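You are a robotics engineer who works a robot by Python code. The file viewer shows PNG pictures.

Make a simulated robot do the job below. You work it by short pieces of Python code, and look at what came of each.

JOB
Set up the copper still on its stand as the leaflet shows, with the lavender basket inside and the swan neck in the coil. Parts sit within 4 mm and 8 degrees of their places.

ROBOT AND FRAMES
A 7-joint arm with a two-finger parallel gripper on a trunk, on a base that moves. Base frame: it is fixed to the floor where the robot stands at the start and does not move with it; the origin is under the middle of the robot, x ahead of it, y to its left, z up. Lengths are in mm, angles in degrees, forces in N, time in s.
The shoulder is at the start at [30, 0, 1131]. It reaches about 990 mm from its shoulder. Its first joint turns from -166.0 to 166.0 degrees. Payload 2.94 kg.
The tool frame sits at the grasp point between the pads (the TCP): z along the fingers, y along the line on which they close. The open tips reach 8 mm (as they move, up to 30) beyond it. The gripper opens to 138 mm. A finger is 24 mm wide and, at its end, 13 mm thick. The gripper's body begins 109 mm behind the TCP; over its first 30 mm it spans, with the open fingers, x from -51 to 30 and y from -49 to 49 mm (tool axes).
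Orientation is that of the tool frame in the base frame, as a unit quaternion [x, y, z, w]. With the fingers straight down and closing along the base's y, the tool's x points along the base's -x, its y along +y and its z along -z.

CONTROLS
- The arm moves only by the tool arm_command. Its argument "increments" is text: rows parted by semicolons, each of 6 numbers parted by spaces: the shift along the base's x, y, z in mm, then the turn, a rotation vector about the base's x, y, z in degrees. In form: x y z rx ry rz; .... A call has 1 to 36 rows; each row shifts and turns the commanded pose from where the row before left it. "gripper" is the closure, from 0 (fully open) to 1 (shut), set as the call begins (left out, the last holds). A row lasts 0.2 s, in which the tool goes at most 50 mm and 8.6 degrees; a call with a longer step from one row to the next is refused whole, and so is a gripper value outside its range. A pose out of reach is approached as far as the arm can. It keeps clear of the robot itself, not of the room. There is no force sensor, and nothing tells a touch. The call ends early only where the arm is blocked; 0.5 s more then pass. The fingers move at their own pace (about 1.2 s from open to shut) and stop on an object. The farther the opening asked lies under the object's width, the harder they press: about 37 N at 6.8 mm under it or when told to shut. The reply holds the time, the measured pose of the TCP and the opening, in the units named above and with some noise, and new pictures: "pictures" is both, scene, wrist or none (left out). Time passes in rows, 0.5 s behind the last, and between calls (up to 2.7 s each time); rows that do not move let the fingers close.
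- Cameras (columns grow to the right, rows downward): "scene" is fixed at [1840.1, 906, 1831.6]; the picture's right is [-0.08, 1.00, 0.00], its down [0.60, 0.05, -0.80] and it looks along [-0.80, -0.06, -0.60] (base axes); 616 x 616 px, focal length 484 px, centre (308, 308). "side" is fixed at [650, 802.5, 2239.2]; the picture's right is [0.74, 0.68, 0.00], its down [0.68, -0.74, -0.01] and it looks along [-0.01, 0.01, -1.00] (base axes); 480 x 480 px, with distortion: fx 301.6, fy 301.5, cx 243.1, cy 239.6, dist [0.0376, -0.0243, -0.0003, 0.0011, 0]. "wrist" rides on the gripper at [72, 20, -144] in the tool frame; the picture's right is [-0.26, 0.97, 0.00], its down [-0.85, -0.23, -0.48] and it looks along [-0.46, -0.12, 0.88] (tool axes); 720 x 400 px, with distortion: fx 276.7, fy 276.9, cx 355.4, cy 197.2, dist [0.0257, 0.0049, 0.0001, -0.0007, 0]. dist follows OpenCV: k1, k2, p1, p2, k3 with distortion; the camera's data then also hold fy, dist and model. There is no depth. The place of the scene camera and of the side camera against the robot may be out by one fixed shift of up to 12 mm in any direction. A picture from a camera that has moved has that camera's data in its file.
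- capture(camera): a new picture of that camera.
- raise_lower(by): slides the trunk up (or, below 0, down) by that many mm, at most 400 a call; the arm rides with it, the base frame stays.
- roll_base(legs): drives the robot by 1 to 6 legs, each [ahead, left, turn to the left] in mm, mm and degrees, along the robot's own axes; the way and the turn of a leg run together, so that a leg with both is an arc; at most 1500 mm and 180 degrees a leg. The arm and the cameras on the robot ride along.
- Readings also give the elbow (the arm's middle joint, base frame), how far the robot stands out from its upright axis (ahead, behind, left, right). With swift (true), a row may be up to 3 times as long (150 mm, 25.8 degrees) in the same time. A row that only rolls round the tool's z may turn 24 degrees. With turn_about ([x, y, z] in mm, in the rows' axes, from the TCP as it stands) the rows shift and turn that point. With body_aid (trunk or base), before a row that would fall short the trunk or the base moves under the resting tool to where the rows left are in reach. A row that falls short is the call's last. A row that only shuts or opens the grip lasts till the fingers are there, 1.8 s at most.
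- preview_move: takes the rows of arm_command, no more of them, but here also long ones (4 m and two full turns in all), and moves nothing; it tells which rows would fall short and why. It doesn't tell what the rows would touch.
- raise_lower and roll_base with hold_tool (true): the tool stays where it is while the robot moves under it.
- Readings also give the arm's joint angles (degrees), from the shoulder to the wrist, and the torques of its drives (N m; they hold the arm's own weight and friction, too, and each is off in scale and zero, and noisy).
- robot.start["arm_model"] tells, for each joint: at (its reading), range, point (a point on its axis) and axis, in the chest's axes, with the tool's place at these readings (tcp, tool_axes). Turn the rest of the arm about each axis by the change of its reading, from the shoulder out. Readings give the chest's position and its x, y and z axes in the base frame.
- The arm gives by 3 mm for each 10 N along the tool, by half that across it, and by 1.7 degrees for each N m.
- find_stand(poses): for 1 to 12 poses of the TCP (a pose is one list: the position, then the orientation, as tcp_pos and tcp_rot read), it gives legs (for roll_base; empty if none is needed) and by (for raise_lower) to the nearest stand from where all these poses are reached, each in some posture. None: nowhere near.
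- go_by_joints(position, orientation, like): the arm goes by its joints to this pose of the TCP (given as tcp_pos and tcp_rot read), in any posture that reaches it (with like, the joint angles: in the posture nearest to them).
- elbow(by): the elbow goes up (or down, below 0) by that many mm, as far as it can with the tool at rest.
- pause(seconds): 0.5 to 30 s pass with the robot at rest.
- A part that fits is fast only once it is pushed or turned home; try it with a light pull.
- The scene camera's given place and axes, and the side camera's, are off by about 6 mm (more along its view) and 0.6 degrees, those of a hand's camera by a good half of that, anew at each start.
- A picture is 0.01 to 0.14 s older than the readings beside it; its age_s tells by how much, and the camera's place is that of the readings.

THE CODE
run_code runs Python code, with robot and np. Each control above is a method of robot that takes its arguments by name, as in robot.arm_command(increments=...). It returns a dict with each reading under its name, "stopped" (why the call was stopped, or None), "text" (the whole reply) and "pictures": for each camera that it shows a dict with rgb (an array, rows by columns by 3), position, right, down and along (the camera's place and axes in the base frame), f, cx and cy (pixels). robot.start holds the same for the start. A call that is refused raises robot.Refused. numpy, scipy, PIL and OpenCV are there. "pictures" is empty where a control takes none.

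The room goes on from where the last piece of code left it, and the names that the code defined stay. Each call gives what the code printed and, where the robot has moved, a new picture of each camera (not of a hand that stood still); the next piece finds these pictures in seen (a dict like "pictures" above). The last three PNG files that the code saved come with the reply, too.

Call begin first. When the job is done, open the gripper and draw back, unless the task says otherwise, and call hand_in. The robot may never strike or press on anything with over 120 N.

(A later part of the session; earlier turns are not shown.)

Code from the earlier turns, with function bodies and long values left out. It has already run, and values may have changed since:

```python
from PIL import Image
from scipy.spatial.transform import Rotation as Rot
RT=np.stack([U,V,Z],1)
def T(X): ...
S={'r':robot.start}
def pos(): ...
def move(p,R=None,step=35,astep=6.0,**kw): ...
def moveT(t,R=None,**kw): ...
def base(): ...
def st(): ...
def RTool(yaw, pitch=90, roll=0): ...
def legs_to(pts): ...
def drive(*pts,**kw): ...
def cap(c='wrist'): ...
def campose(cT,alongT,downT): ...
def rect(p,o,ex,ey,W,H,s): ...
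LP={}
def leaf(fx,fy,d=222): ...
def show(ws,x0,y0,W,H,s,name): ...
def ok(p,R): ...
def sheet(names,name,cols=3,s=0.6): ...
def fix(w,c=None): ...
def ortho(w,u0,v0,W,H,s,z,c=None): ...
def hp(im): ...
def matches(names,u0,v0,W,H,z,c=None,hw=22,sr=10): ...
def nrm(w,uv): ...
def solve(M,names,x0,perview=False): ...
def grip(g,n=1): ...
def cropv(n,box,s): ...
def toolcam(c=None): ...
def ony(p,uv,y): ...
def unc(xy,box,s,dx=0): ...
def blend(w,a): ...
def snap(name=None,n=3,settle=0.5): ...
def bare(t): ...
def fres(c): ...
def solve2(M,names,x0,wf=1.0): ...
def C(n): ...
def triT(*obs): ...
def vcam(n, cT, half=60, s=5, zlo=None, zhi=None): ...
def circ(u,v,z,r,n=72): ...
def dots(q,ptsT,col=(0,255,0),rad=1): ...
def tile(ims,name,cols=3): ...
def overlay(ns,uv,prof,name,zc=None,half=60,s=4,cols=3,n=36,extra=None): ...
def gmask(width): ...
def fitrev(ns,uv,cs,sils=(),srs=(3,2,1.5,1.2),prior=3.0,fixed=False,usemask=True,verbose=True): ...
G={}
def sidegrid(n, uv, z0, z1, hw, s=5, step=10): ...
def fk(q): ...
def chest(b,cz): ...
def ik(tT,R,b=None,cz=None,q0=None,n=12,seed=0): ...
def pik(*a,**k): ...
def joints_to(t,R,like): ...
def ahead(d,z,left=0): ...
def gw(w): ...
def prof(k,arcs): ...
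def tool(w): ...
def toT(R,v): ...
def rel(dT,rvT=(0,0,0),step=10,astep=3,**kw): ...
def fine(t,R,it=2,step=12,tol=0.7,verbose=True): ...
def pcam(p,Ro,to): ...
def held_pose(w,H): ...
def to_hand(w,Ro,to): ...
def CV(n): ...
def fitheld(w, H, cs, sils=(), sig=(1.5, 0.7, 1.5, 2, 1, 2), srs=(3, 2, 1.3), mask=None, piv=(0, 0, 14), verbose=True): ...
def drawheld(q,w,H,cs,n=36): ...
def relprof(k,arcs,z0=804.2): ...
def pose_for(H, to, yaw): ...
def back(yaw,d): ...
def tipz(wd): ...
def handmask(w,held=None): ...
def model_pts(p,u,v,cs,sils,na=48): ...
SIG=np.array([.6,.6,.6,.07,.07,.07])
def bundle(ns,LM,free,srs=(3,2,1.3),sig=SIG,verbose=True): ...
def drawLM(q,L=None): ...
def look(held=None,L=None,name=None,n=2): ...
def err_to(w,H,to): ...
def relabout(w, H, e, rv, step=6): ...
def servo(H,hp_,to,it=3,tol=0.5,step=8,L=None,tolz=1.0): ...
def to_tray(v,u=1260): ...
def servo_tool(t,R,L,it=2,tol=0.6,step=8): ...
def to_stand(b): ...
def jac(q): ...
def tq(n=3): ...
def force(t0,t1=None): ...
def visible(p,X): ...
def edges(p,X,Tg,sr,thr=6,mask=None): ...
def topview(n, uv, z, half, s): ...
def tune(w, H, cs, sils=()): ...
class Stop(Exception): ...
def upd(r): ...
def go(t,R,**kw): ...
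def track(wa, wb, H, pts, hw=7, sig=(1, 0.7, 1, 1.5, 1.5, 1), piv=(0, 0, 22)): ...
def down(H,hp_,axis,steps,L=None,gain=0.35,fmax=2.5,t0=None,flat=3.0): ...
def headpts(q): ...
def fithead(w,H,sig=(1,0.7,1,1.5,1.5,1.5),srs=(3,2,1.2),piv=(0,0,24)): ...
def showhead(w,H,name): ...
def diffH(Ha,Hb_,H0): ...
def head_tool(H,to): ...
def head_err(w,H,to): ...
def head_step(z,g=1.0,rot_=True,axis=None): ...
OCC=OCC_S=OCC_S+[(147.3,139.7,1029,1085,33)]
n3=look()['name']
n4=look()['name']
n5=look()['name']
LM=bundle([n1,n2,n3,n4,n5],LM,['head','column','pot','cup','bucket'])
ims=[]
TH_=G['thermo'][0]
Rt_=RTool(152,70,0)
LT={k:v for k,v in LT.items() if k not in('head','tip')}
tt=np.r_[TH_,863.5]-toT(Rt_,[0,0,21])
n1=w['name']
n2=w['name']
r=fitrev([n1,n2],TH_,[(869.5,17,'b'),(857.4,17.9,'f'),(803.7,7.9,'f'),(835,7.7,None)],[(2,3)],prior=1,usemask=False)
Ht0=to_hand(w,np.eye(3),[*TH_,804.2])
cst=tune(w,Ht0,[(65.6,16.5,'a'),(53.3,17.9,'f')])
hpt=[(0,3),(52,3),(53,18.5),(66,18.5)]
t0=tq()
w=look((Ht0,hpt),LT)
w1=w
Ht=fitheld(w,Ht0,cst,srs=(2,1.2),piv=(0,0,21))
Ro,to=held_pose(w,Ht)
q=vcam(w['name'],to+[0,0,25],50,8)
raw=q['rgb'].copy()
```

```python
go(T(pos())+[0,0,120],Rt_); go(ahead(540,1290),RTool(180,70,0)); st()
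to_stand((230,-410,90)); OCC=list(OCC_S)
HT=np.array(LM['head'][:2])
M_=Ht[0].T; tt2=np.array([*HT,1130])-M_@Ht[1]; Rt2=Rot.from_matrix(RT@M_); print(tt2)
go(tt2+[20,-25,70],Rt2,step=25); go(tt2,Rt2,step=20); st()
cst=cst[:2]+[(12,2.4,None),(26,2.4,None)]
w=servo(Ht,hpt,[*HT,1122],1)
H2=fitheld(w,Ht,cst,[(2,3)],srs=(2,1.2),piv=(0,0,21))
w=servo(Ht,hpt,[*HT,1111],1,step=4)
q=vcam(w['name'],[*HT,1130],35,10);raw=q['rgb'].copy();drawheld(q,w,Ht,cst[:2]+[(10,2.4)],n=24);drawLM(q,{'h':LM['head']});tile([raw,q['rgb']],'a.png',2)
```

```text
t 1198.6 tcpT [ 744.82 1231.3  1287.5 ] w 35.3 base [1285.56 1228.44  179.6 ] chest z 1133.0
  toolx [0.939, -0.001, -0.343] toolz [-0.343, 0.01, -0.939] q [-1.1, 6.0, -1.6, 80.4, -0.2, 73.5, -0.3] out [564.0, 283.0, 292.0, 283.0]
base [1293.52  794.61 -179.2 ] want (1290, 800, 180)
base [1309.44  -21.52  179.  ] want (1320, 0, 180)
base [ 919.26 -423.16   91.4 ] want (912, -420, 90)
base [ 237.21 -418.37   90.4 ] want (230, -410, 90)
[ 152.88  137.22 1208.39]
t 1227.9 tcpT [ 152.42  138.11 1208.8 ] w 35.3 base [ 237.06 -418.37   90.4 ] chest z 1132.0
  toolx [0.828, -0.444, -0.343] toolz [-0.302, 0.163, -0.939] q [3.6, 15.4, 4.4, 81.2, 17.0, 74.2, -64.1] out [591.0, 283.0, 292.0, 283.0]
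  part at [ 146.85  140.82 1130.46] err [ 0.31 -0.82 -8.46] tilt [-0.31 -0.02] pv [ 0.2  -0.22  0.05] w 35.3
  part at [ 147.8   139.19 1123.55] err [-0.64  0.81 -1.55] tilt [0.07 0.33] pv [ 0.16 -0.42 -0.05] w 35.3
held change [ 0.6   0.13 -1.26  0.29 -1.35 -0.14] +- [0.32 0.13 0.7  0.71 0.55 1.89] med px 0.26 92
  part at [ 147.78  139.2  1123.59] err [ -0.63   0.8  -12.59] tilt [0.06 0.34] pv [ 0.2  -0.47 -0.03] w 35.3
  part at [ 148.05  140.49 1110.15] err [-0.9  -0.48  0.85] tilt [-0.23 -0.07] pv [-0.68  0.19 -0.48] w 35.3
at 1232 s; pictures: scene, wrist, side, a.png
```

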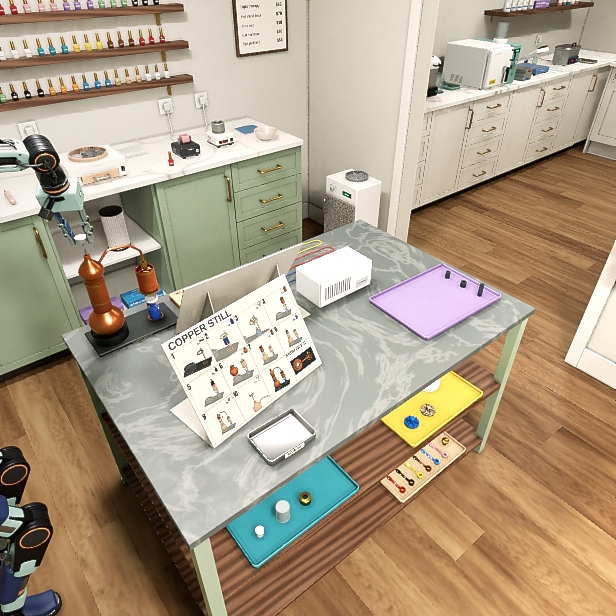

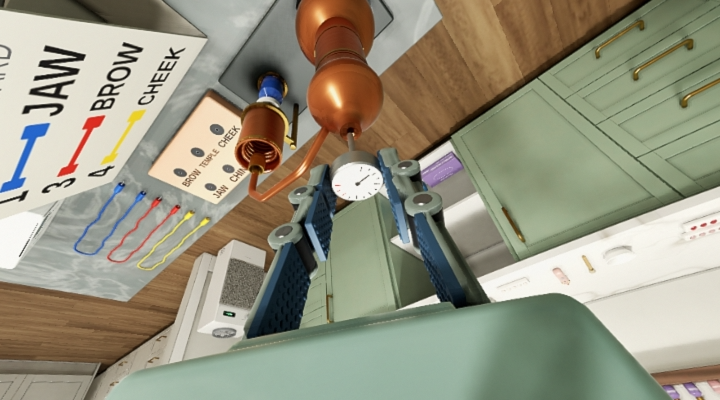

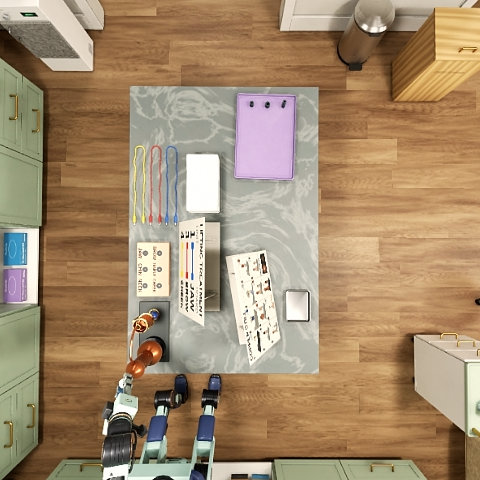

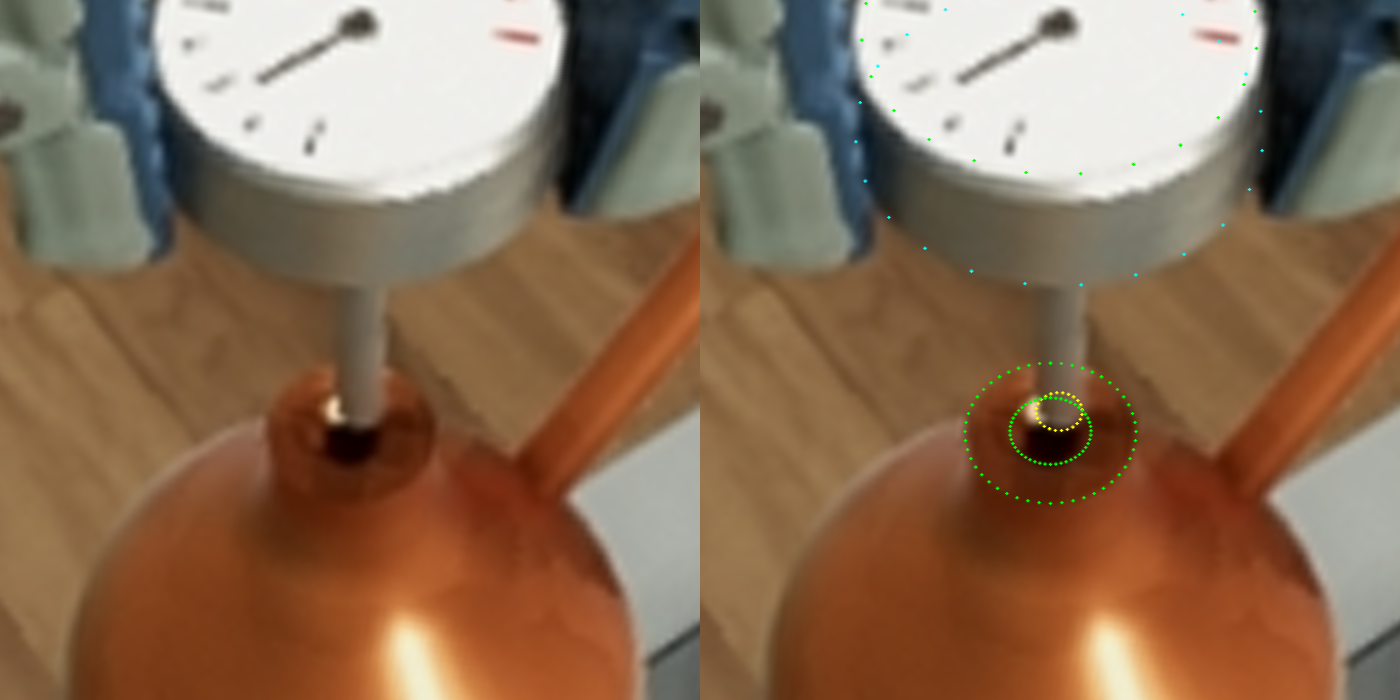

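```python
H2=track(w1,w,Ht,[(0,0,65.6),(0,-7,65.6),(5,-11,65.6)],hw=5,sig=(0.5,0.5,0.5,0.5,0.5,1))
rel([-0.7,-0.6,0])
w=down(Ht,hpt,HT,[1.5,1.5,1.5,1.5,1.5,2,2],gain=0.4,fmax=2.0,flat=2.0)
q=vcam(w['name'],[*HT,1125],35,10);raw=q['rgb'].copy();drawheld(q,w,Ht,cst[:2]+[(10,2.4)],n=24);drawLM(q,{'h':LM['head']});tile([raw,q['rgb']],'a.png',2)
```

```text
shifts [[-0.125, 0.125], [-0.125, 0.125], [0.25, -0.5]] [0.97 0.83 0.86]
change [ 0.03 -0.04 -0.08  0.13 -0.17  0.45]
  part at [ 147.41  139.84 1109.98] err [-0.26  0.16] tilt [-0.21 -0.07] F [-0.2  0.1 -0.1] w 35.3
  part at [ 147.64  139.99 1109.57] err [-0.48  0.01] tilt [-0.21 -0.1 ] F [-0.2 -0.  -0.2] w 35.3
  part at [ 147.79  139.91 1108.22] err [-0.63  0.09] tilt [-0.18 -0.08] F [-0.2  0.2 -0.4] w 35.3
  part at [ 147.75  140.02 1106.05] err [-0.59 -0.01] tilt [-0.19 -0.08] F [-0.1  0.2 -0.3] w 35.3
  part at [ 147.78  140.   1104.5 ] err [-0.63  0.01] tilt [-0.18 -0.09] F [-0.1  0.2 -0.3] w 35.3
  part at [ 146.41  140.27 1103.31] err [ 0.75 -0.26] tilt [-0.17 -0.06] F [ 0.2  0.2 -0.2] w 35.3
  part at [ 146.43  140.26 1100.42] err [ 0.72 -0.25] tilt [-0.19 -0.1 ] F [-0.   0.1 -0.2] w 35.3
  part at [ 146.32  140.33 1098.37] err [ 0.84 -0.32] tilt [-0.19 -0.06] F [-0.1  0.2 -0.2] w 35.3
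at 1241 s; pictures: scene, wrist, side, a.png
```

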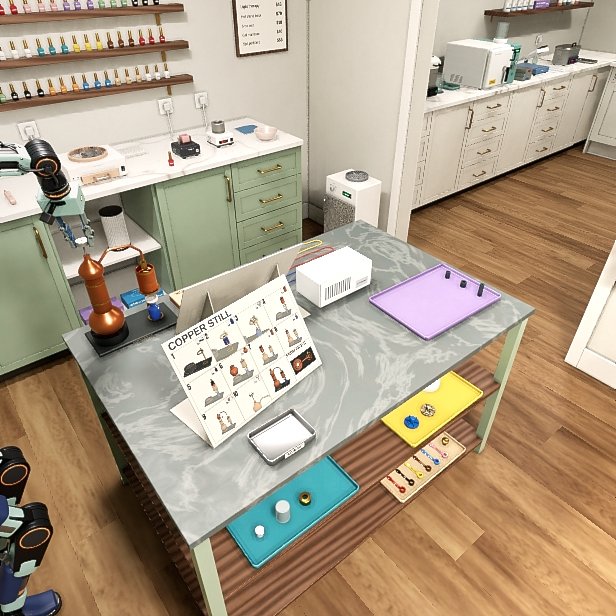

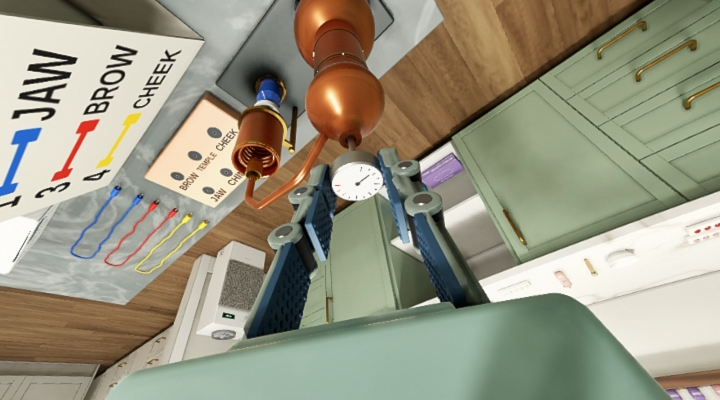

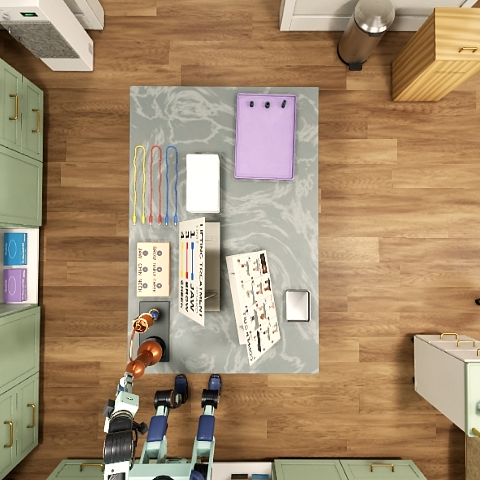

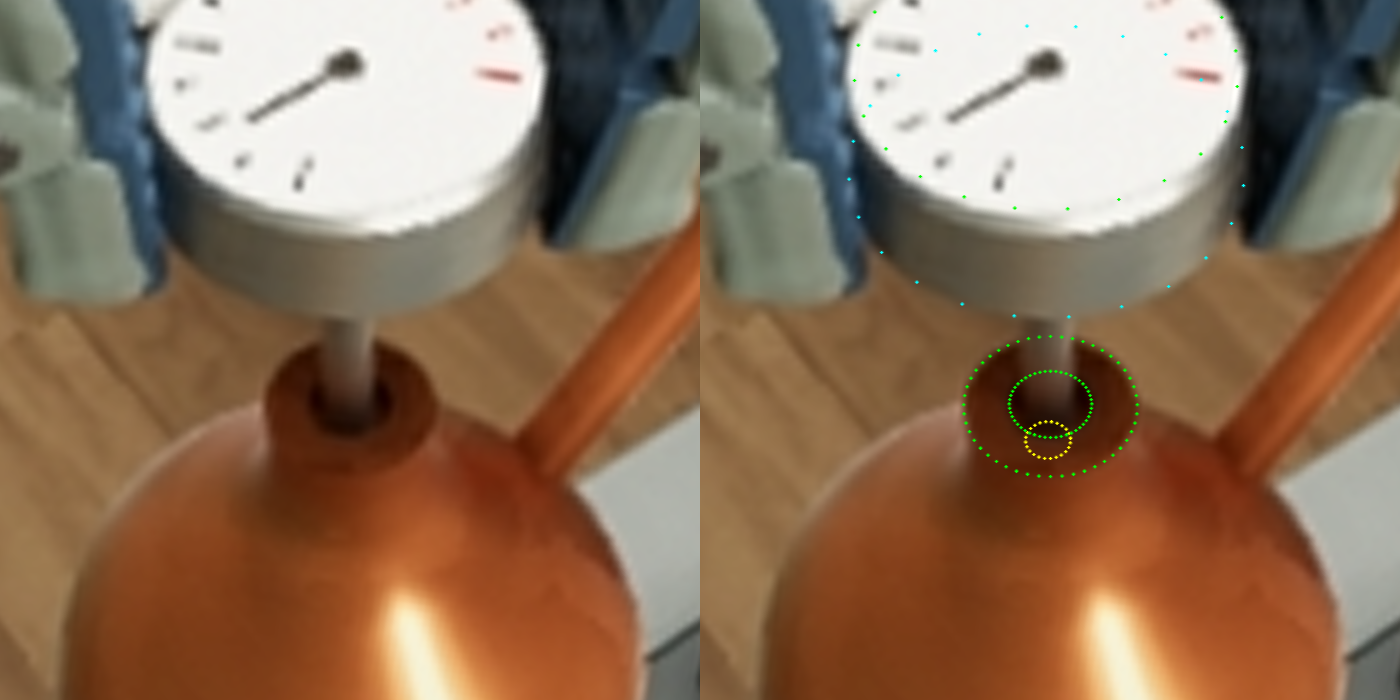

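```python
LM['headb']=LM.pop('head'); LM['headb']=[*HT,[(1064,35.2,'f')],[]]
LM=bundle([w['name']],LM,['headb'],sig=SIG*0.5)
w=down(Ht,hpt,HT,[4,5,5,5,5,4,3,2,1.5,1.2,1.2,1,1,1],gain=0.35,fmax=2.0,flat=2.5)
q=vcam(w['name'],[*HT,1110],40,9);tile([q['rgb']],'a.png',1)
```

```text
v253 [-0.73  0.21 -0.41 -0.05 -0.05 -0.08] 461 med px 0.15
headb [147.75 139.06] [[1063.3, 34.6]]
  part at [ 146.17  140.24 1098.48] err [ 0.99 -0.23] tilt [-0.2  -0.05] F [-0.  -0.1  0.1] w 35.3
  part at [ 147.23  140.3  1095.18] err [-0.07 -0.3 ] tilt [-0.17 -0.06] F [-0.   0.   0.1] w 35.3
  part at [ 146.76  140.16 1091.  ] err [ 0.4  -0.15] tilt [-0.21 -0.15] F [-0.7  0.8  1.5] w 35.3
  part at [ 146.63  140.22 1085.96] err [ 0.53 -0.21] tilt [-0.23 -0.14] F [-0.6  1.1  1.4] w 35.3
  part at [ 146.71  140.27 1082.77] err [ 0.45 -0.27] tilt [-0.34 -0.23] F [-0.8  0.6  4.4] w 35.3
at 1248 s; pictures: scene, wrist, side, a.png
```

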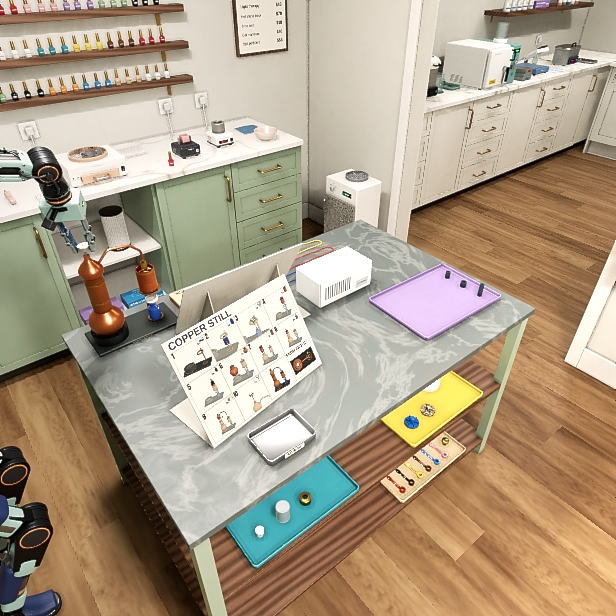

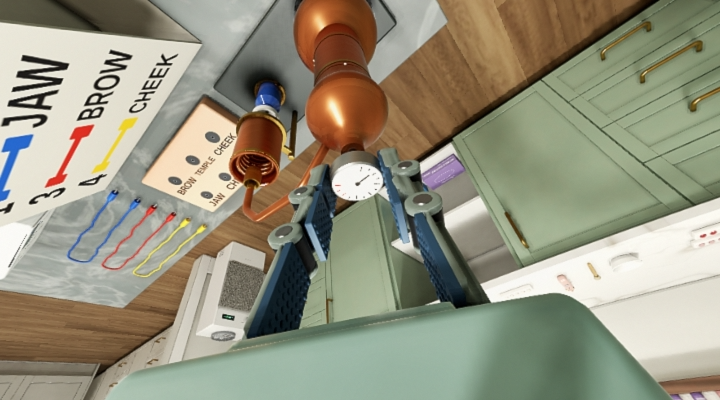

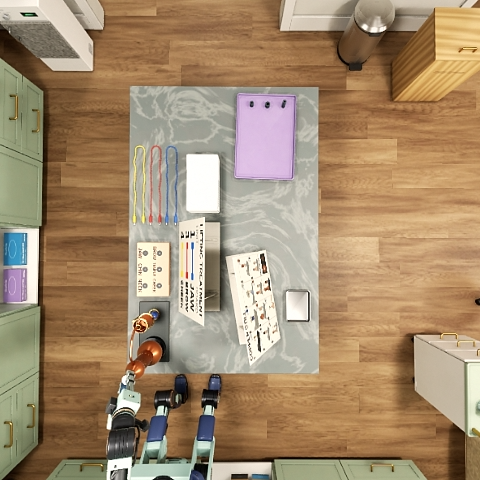

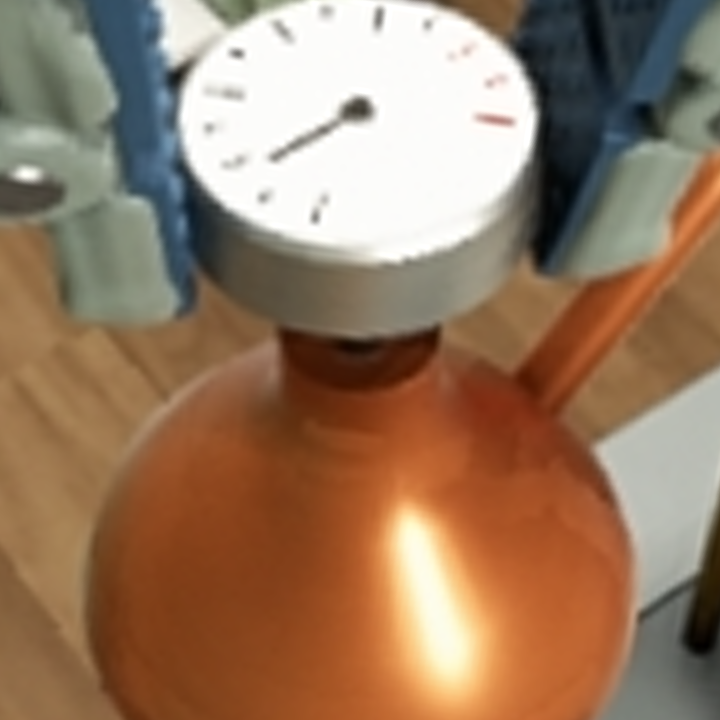

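```python
def rep(tag=''):
    F=force(S['t0'],tq(3)); w=look((Ht,hpt)); e,rv,t=err_to(w,Ht,[*HT,0]); print(tag,'part',t,'tilt',rv[:2],'F',F.round(1),'dtq',(np.array(S['r']['joint torques'])-S['t0']).round(2)); return w,F
w,F=rep('now')
H2=track(w1,w,Ht,[(0,0,65.6),(0,-7,65.6),(17.8,0,53.3)],hw=5,sig=(0.5,0.5,0.5,1.5,1.5,1))
rel([0,0,2]); w,F=rep('up2')
rel([-0.5,0.5,0]); w,F=rep('shift')
q=vcam(w['name'],[*HT,1110],40,9);drawheld(q,w,Ht,cst[:2],n=24);dots(q,circ(*HT,1116,9,36));tile([q['rgb']],'a.png',1)
```

```text
now part [ 146.65  140.29 1082.68] tilt [-0.35 -0.22] F [-0.7  0.6  4.4] dtq [ 0.2   2.42 -0.44  1.84 -0.62  0.32  0.01]
shifts [[0.0, 0.125], [0.0, 0.125], [4.0, 1.375]] [ 0.96  0.82 -0.19]
change [-0.06 -0.02 -0.03 -0.02  0.07  0.  ]
up2 part [ 146.6   140.22 1082.53] tilt [-0.3  -0.19] F [-0.7  0.9  2.3] dtq [ 0.11  1.32 -0.38  1.23 -0.41  0.32  0.02]
shift part [ 146.63  140.21 1082.55] tilt [-0.29 -0.19] F [-0.7  0.9  2.5] dtq [ 0.21  1.31 -0.33  1.21 -0.42  0.32  0.01]
at 1254 s; pictures: scene, wrist, side, a.png
```

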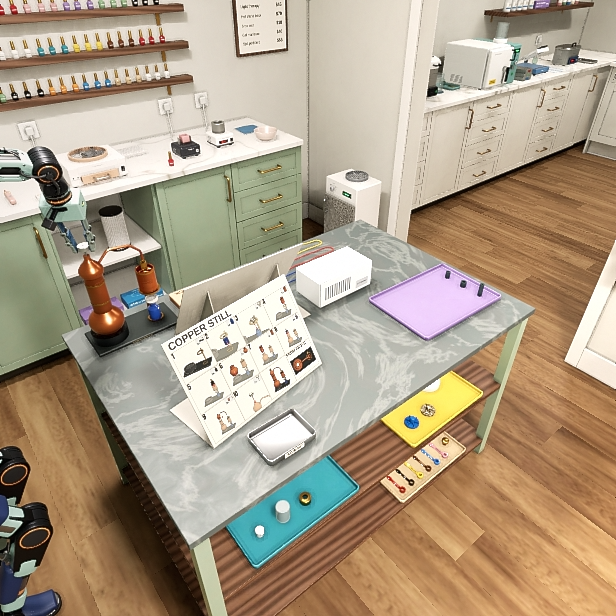

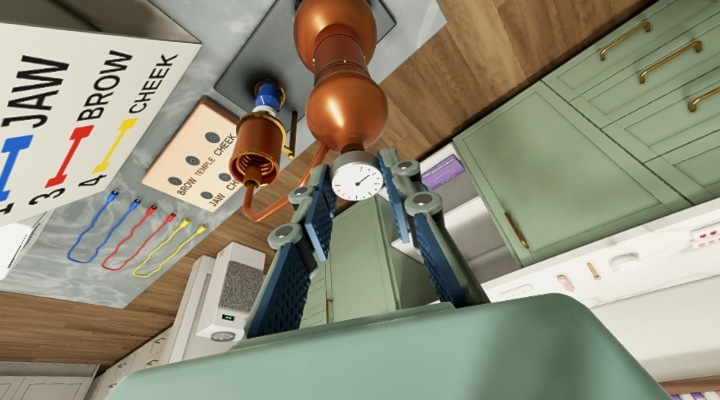

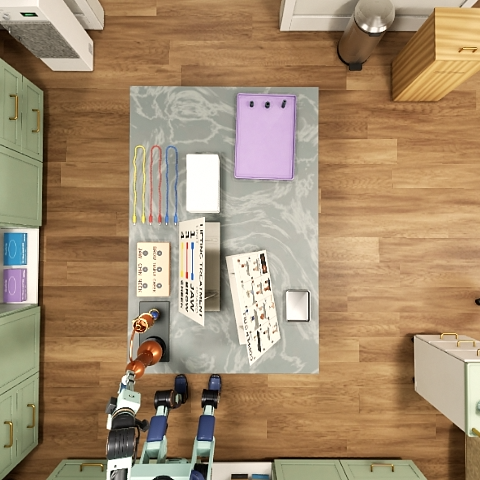

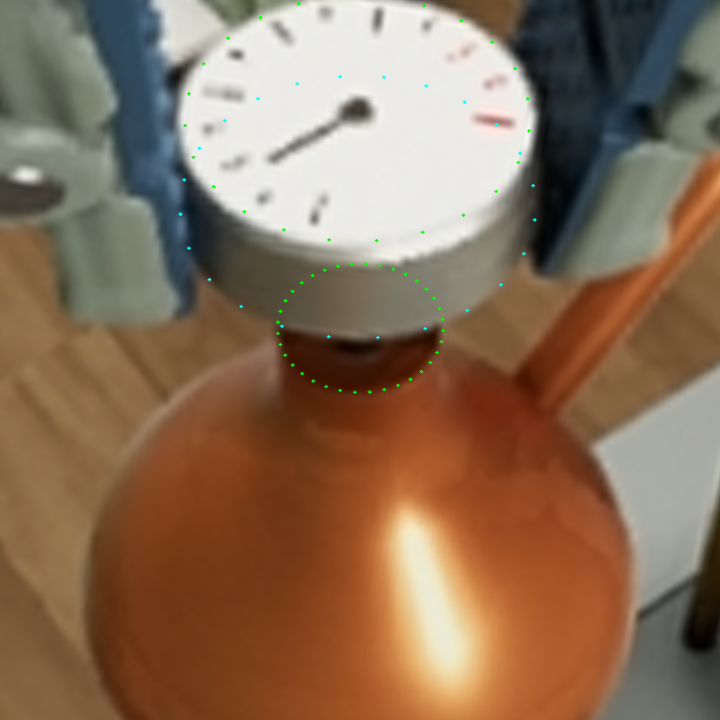

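```python
rel([0,0,3]); w,F=rep('up3')
rel([-0.5,0.5,0]); w,F=rep('shift')
rel([0,0,3]); w,F=rep('up3')
q=vcam(w['name'],[*HT,1110],40,9);drawheld(q,w,Ht,cst[:2],n=24);dots(q,circ(*HT,1116,9,36));tile([q['rgb']],'a.png',1)
```

```text
up3 part [ 146.31  140.5  1083.81] tilt [-0.16 -0.13] F [ 0.3 -0.2 -1.7] dtq [-0.01 -0.82  0.02 -0.6   0.25 -0.14 -0.02]
shift part [ 146.32  140.53 1083.79] tilt [-0.16 -0.12] F [ 0.3 -0.2 -1.5] dtq [-0.07 -0.71  0.1  -0.6   0.23 -0.1   0.01]
up3 part [ 145.97  140.71 1085.95] tilt [-0.18 -0.07] F [ 0.3 -0.1 -1.6] dtq [-0.04 -0.79  0.1  -0.64  0.21 -0.06 -0.01]
at 1259 s; pictures: scene, wrist, side, a.png
```

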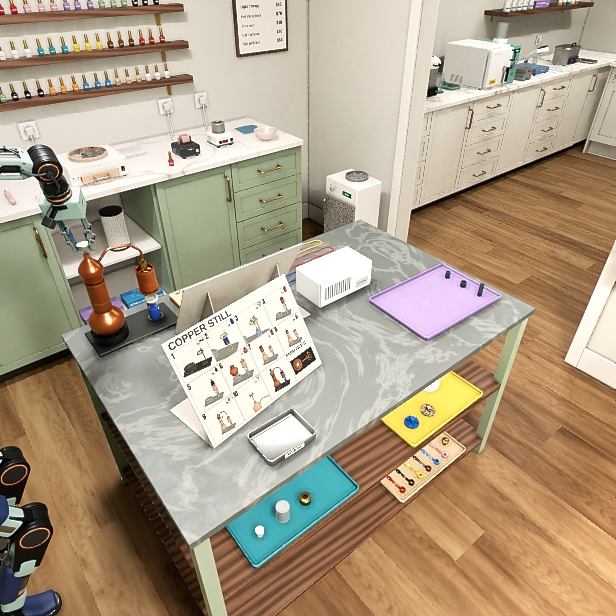

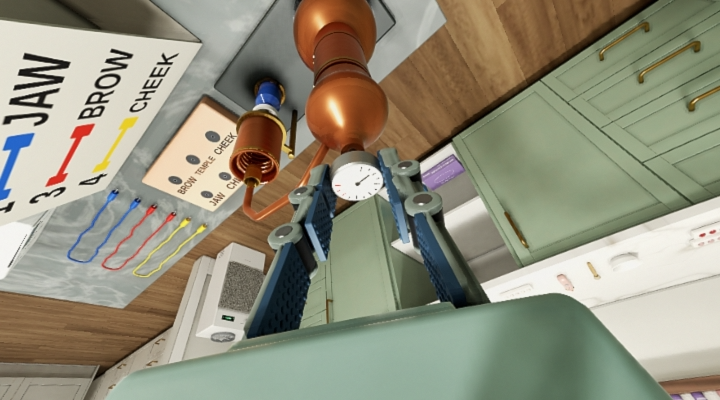

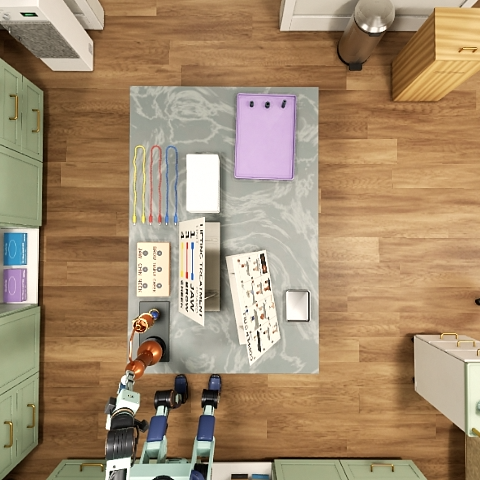

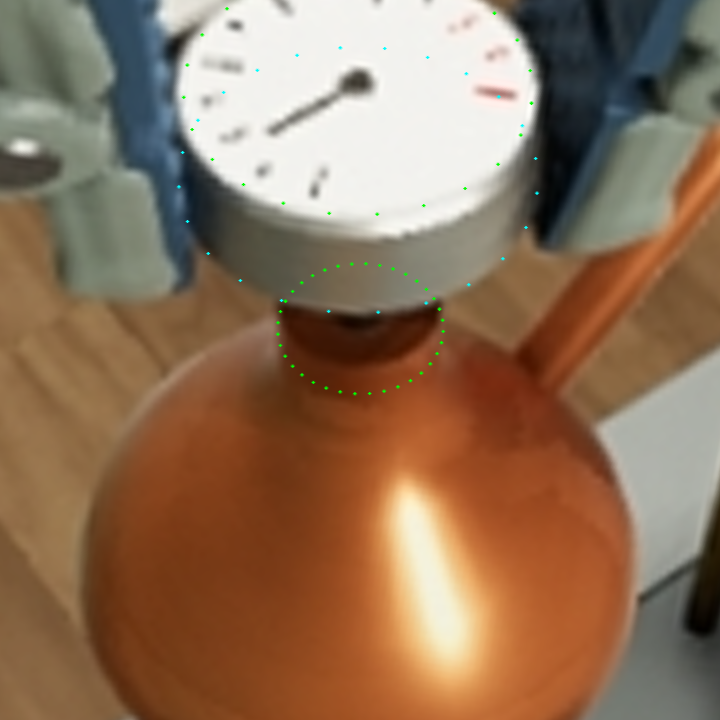

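```python
rel([0.5,-0.4,-1.5]); w,F=rep('down')
for i in range(4):
    if F[2]>-0.3: break
    rel([0,0,-1.2]); w,F=rep('down')
q=vcam(w['name'],[*HT,1100],50,7);drawheld(q,w,Ht,cst[:2],n=24);dots(q,circ(*HT,1116,9,36));drawLM(q,{'b':LM['headb']})
show(LP['br'],238,215,30,30,700/30,'b.png');b=np.array(Image.open('b.png'))[:700,:700]
tile([q['rgb'],b],'a.png',2)
```

```text
down part [ 146.91  140.17 1085.61] tilt [-0.14 -0.12] F [ 0.  -0.2 -1.6] dtq [ 0.05 -0.83 -0.06 -0.64  0.17 -0.1  -0.  ]
down part [ 146.03  139.95 1084.18] tilt [-0.21 -0.09] F [ 0.3  0.  -1.5] dtq [ 0.01 -0.83  0.18 -0.54  0.23 -0.    0.01]
down part [ 146.23  140.14 1083.  ] tilt [-0.17 -0.05] F [ 0.2 -0.2 -1.4] dtq [ 0.01 -0.78  0.2  -0.67  0.19 -0.05  0.01]
down part [ 146.33  139.99 1082.61] tilt [-0.18 -0.05] F [ 0.4 -0.9  1.9] dtq [-0.13  0.96  0.09  0.77 -0.15 -0.   -0.  ]
at 1268 s; pictures: scene, wrist, side, b.png, a.png
```

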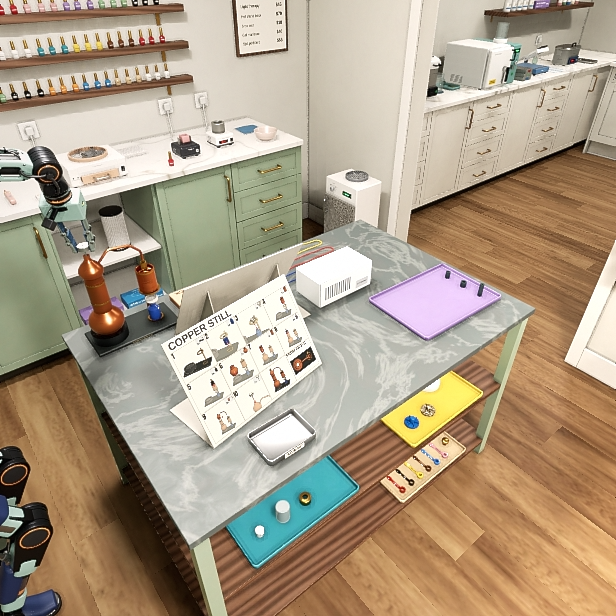

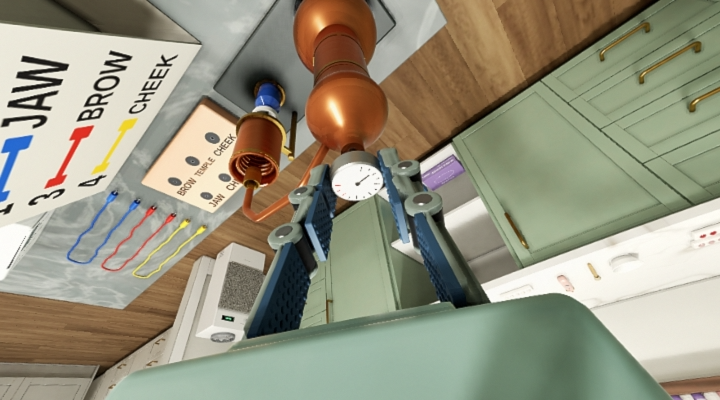

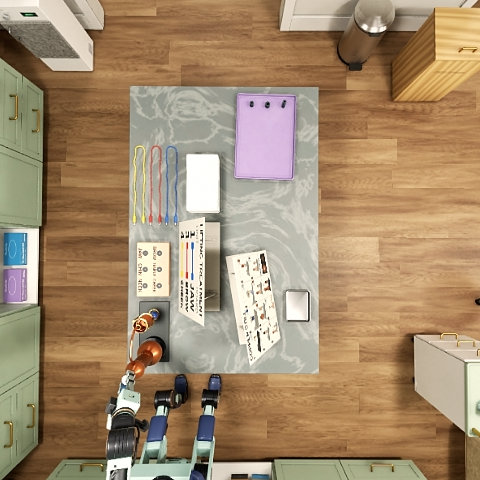

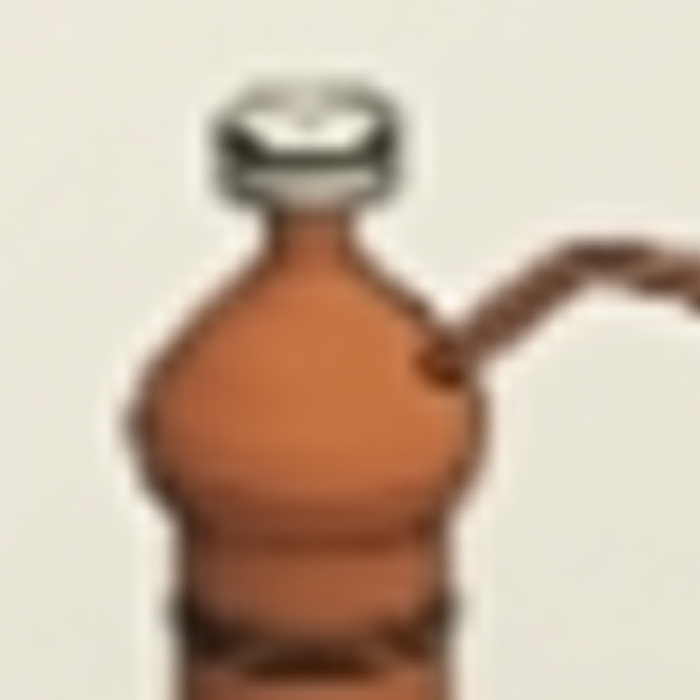

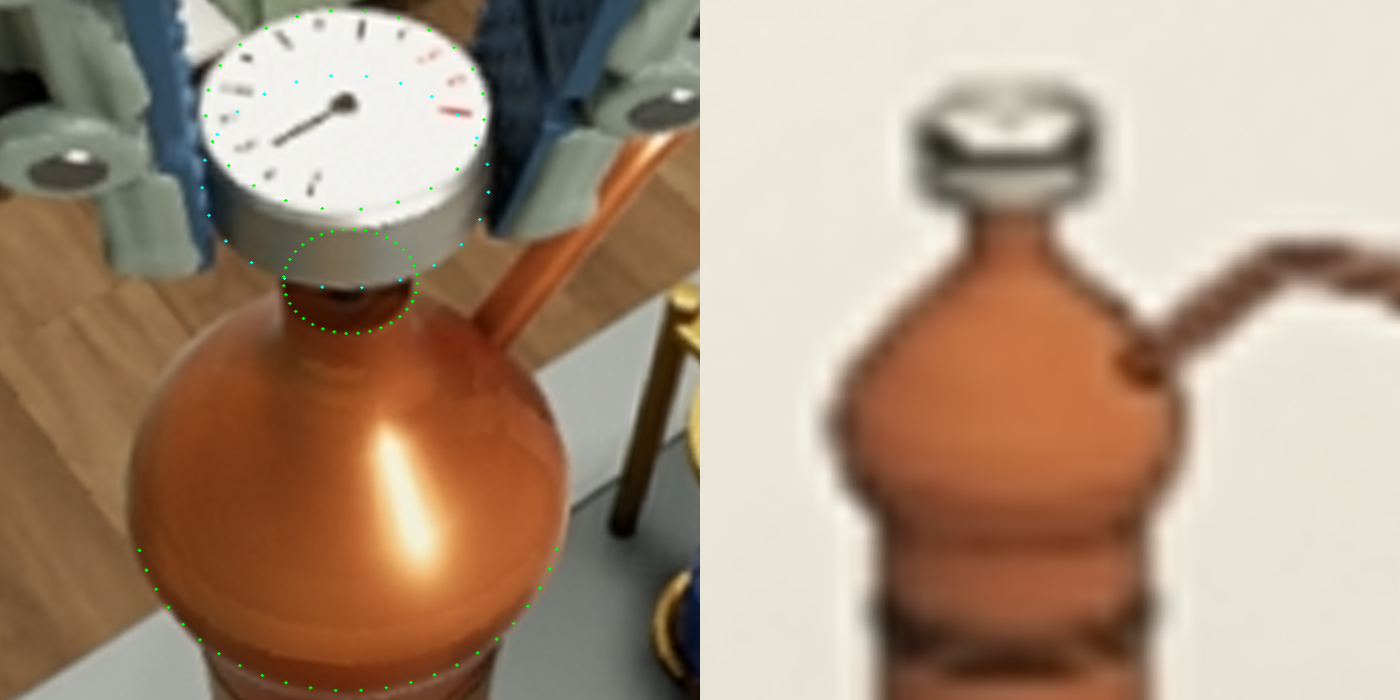

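```python
import inspect
print(list(S.keys()))
w,F=rep('now')
print(st())
from PIL import Image
Image.fromarray(w['rgb']).save('w.png')
```

```text
['r', 't0']
now part [ 146.31  139.96 1082.63] tilt [-0.19 -0.08] F [ 0.2 -0.3  2.1] dtq [-0.05  0.99  0.03  0.69 -0.13 -0.   -0.  ]
t 1269.1 tcpT [ 151.02  135.86 1159.8 ] w 35.3 base [ 237.06 -418.37   90.4 ] chest z 1132.0
  toolx [0.827, -0.447, -0.342] toolz [-0.303, 0.159, -0.94] q [3.9, 16.0, 4.8, 88.3, 17.7, 66.9, -66.5] out [590.0, 283.0, 292.0, 283.0]
None
at 1269 s; pictures: scene, wrist, side, w.png
```

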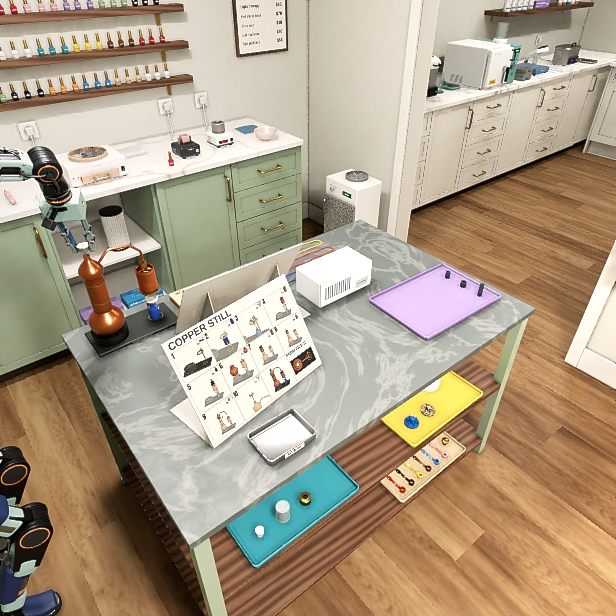

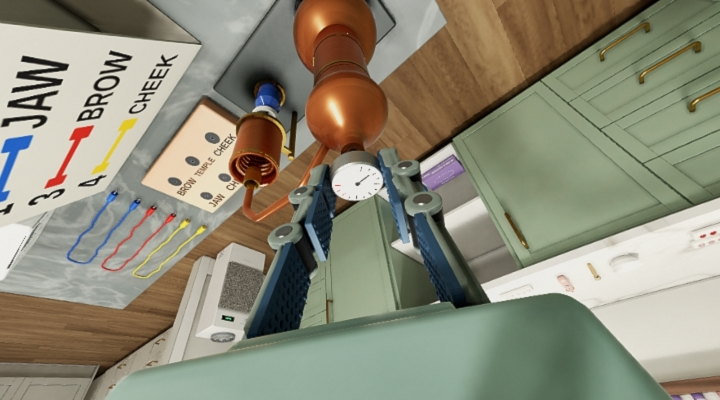

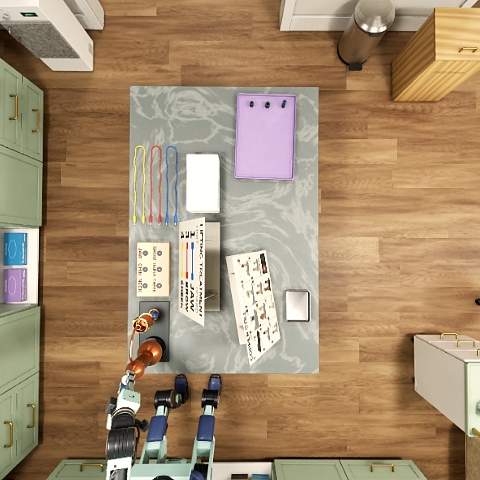

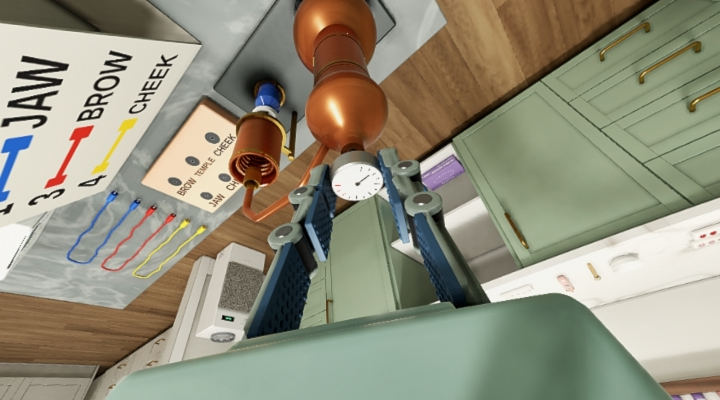

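```python
print(np.array(hpt).round(1).tolist())
grip(gw(35.5))
st()
w,F=rep('eased')
im=Image.fromarray(w['rgb']).crop((270,60,450,240)).resize((720,720),Image.LANCZOS); im.save('a.png')
```

```text
[[0.0, 3.0], [52.0, 3.0], [53.0, 18.5], [66.0, 18.5]]
t 1269.8 tcpT [ 151.31  137.64 1159.8 ] w 35.6 base [ 237.06 -418.37   90.4 ] chest z 1131.9
  toolx [0.827, -0.447, -0.342] toolz [-0.303, 0.159, -0.94] q [3.9, 16.0, 4.8, 88.4, 17.7, 66.9, -66.5] out [590.0, 283.0, 292.0, 283.0]
eased part [ 146.32  139.97 1081.74] tilt [-0.13 -0.04] F [-0.  -0.   0.1] dtq [ 0.03  0.07  0.02  0.04 -0.03 -0.   -0.  ]
at 1271 s; pictures: scene, wrist, side, a.png
```

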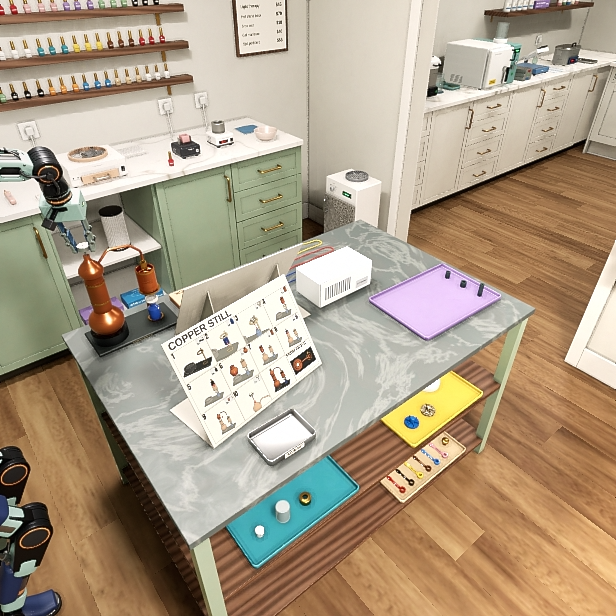

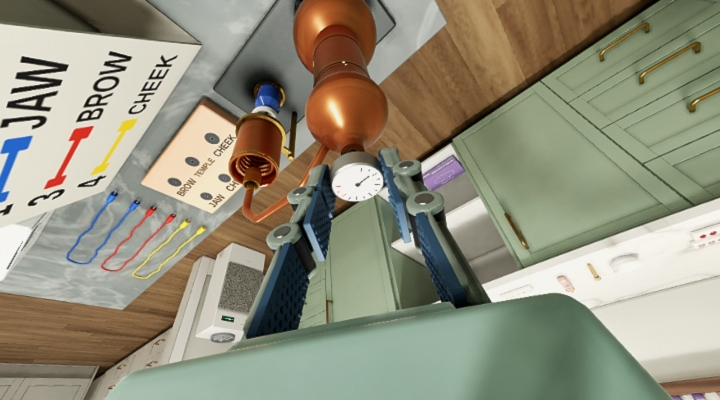

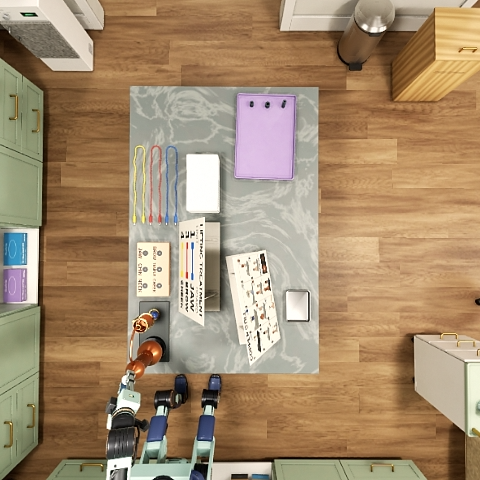

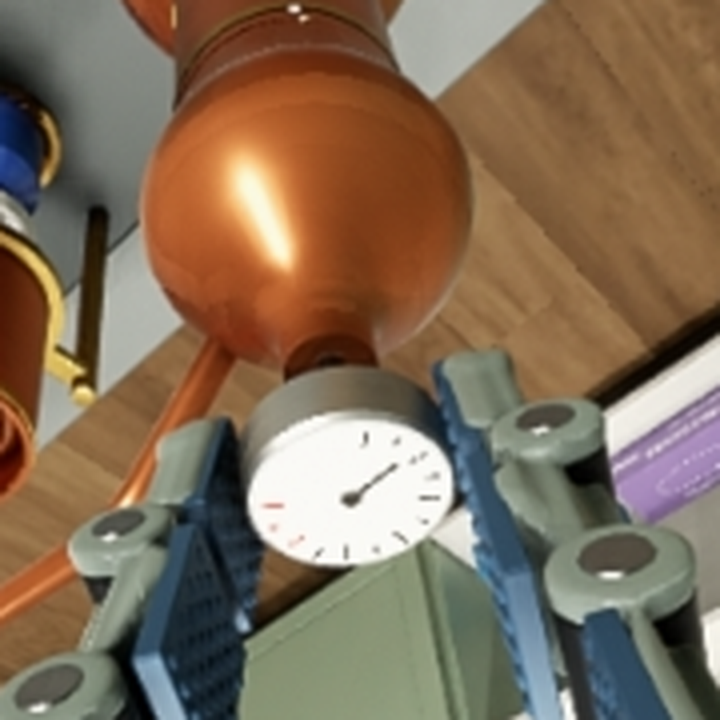

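```python
for i in range(4):
    rel([0,0,-2],step=2.5)
    w,F=rep('d%d'%i)
    if F[2]>6 or np.linalg.norm(F[:2])>1.5: break
st()
im=Image.fromarray(w['rgb']).crop((270,60,450,240)).resize((720,720),Image.LANCZOS); im.save('a.png')
```

```text
d0 part [ 146.44  140.02 1079.65] tilt [-0.14 -0.07] F [0.  0.2 0.4] dtq [-0.02  0.12 -0.05  0.17 -0.02  0.09  0.01]
d1 part [ 146.43  139.86 1078.86] tilt [-0.11 -0.04] F [-0.  -0.1  0.4] dtq [ 0.15  0.17 -0.06  0.21 -0.03  0.04 -0.  ]
d2 part [ 145.67  140.58 1076.48] tilt [-0.14 -0.08] F [0.  0.  0.4] dtq [-0.04  0.23 -0.04  0.12 -0.03  0.03 -0.02]
d3 part [ 146.1   140.06 1075.1 ] tilt [-0.12 -0.09] F [0.1 0.  0.5] dtq [ 0.03  0.14  0.04  0.08 -0.04  0.06 -0.01]
t 1279.4 tcpT [ 151.37  137.86 1152.5 ] w 35.1 base [ 237.06 -418.37   90.4 ] chest z 1132.0
  toolx [0.827, -0.447, -0.342] toolz [-0.303, 0.159, -0.94] q [3.9, 16.3, 4.8, 89.2, 17.8, 65.8, -66.8] out [590.0, 283.0, 292.0, 283.0]
at 1279 s; pictures: scene, wrist, side, a.png
```

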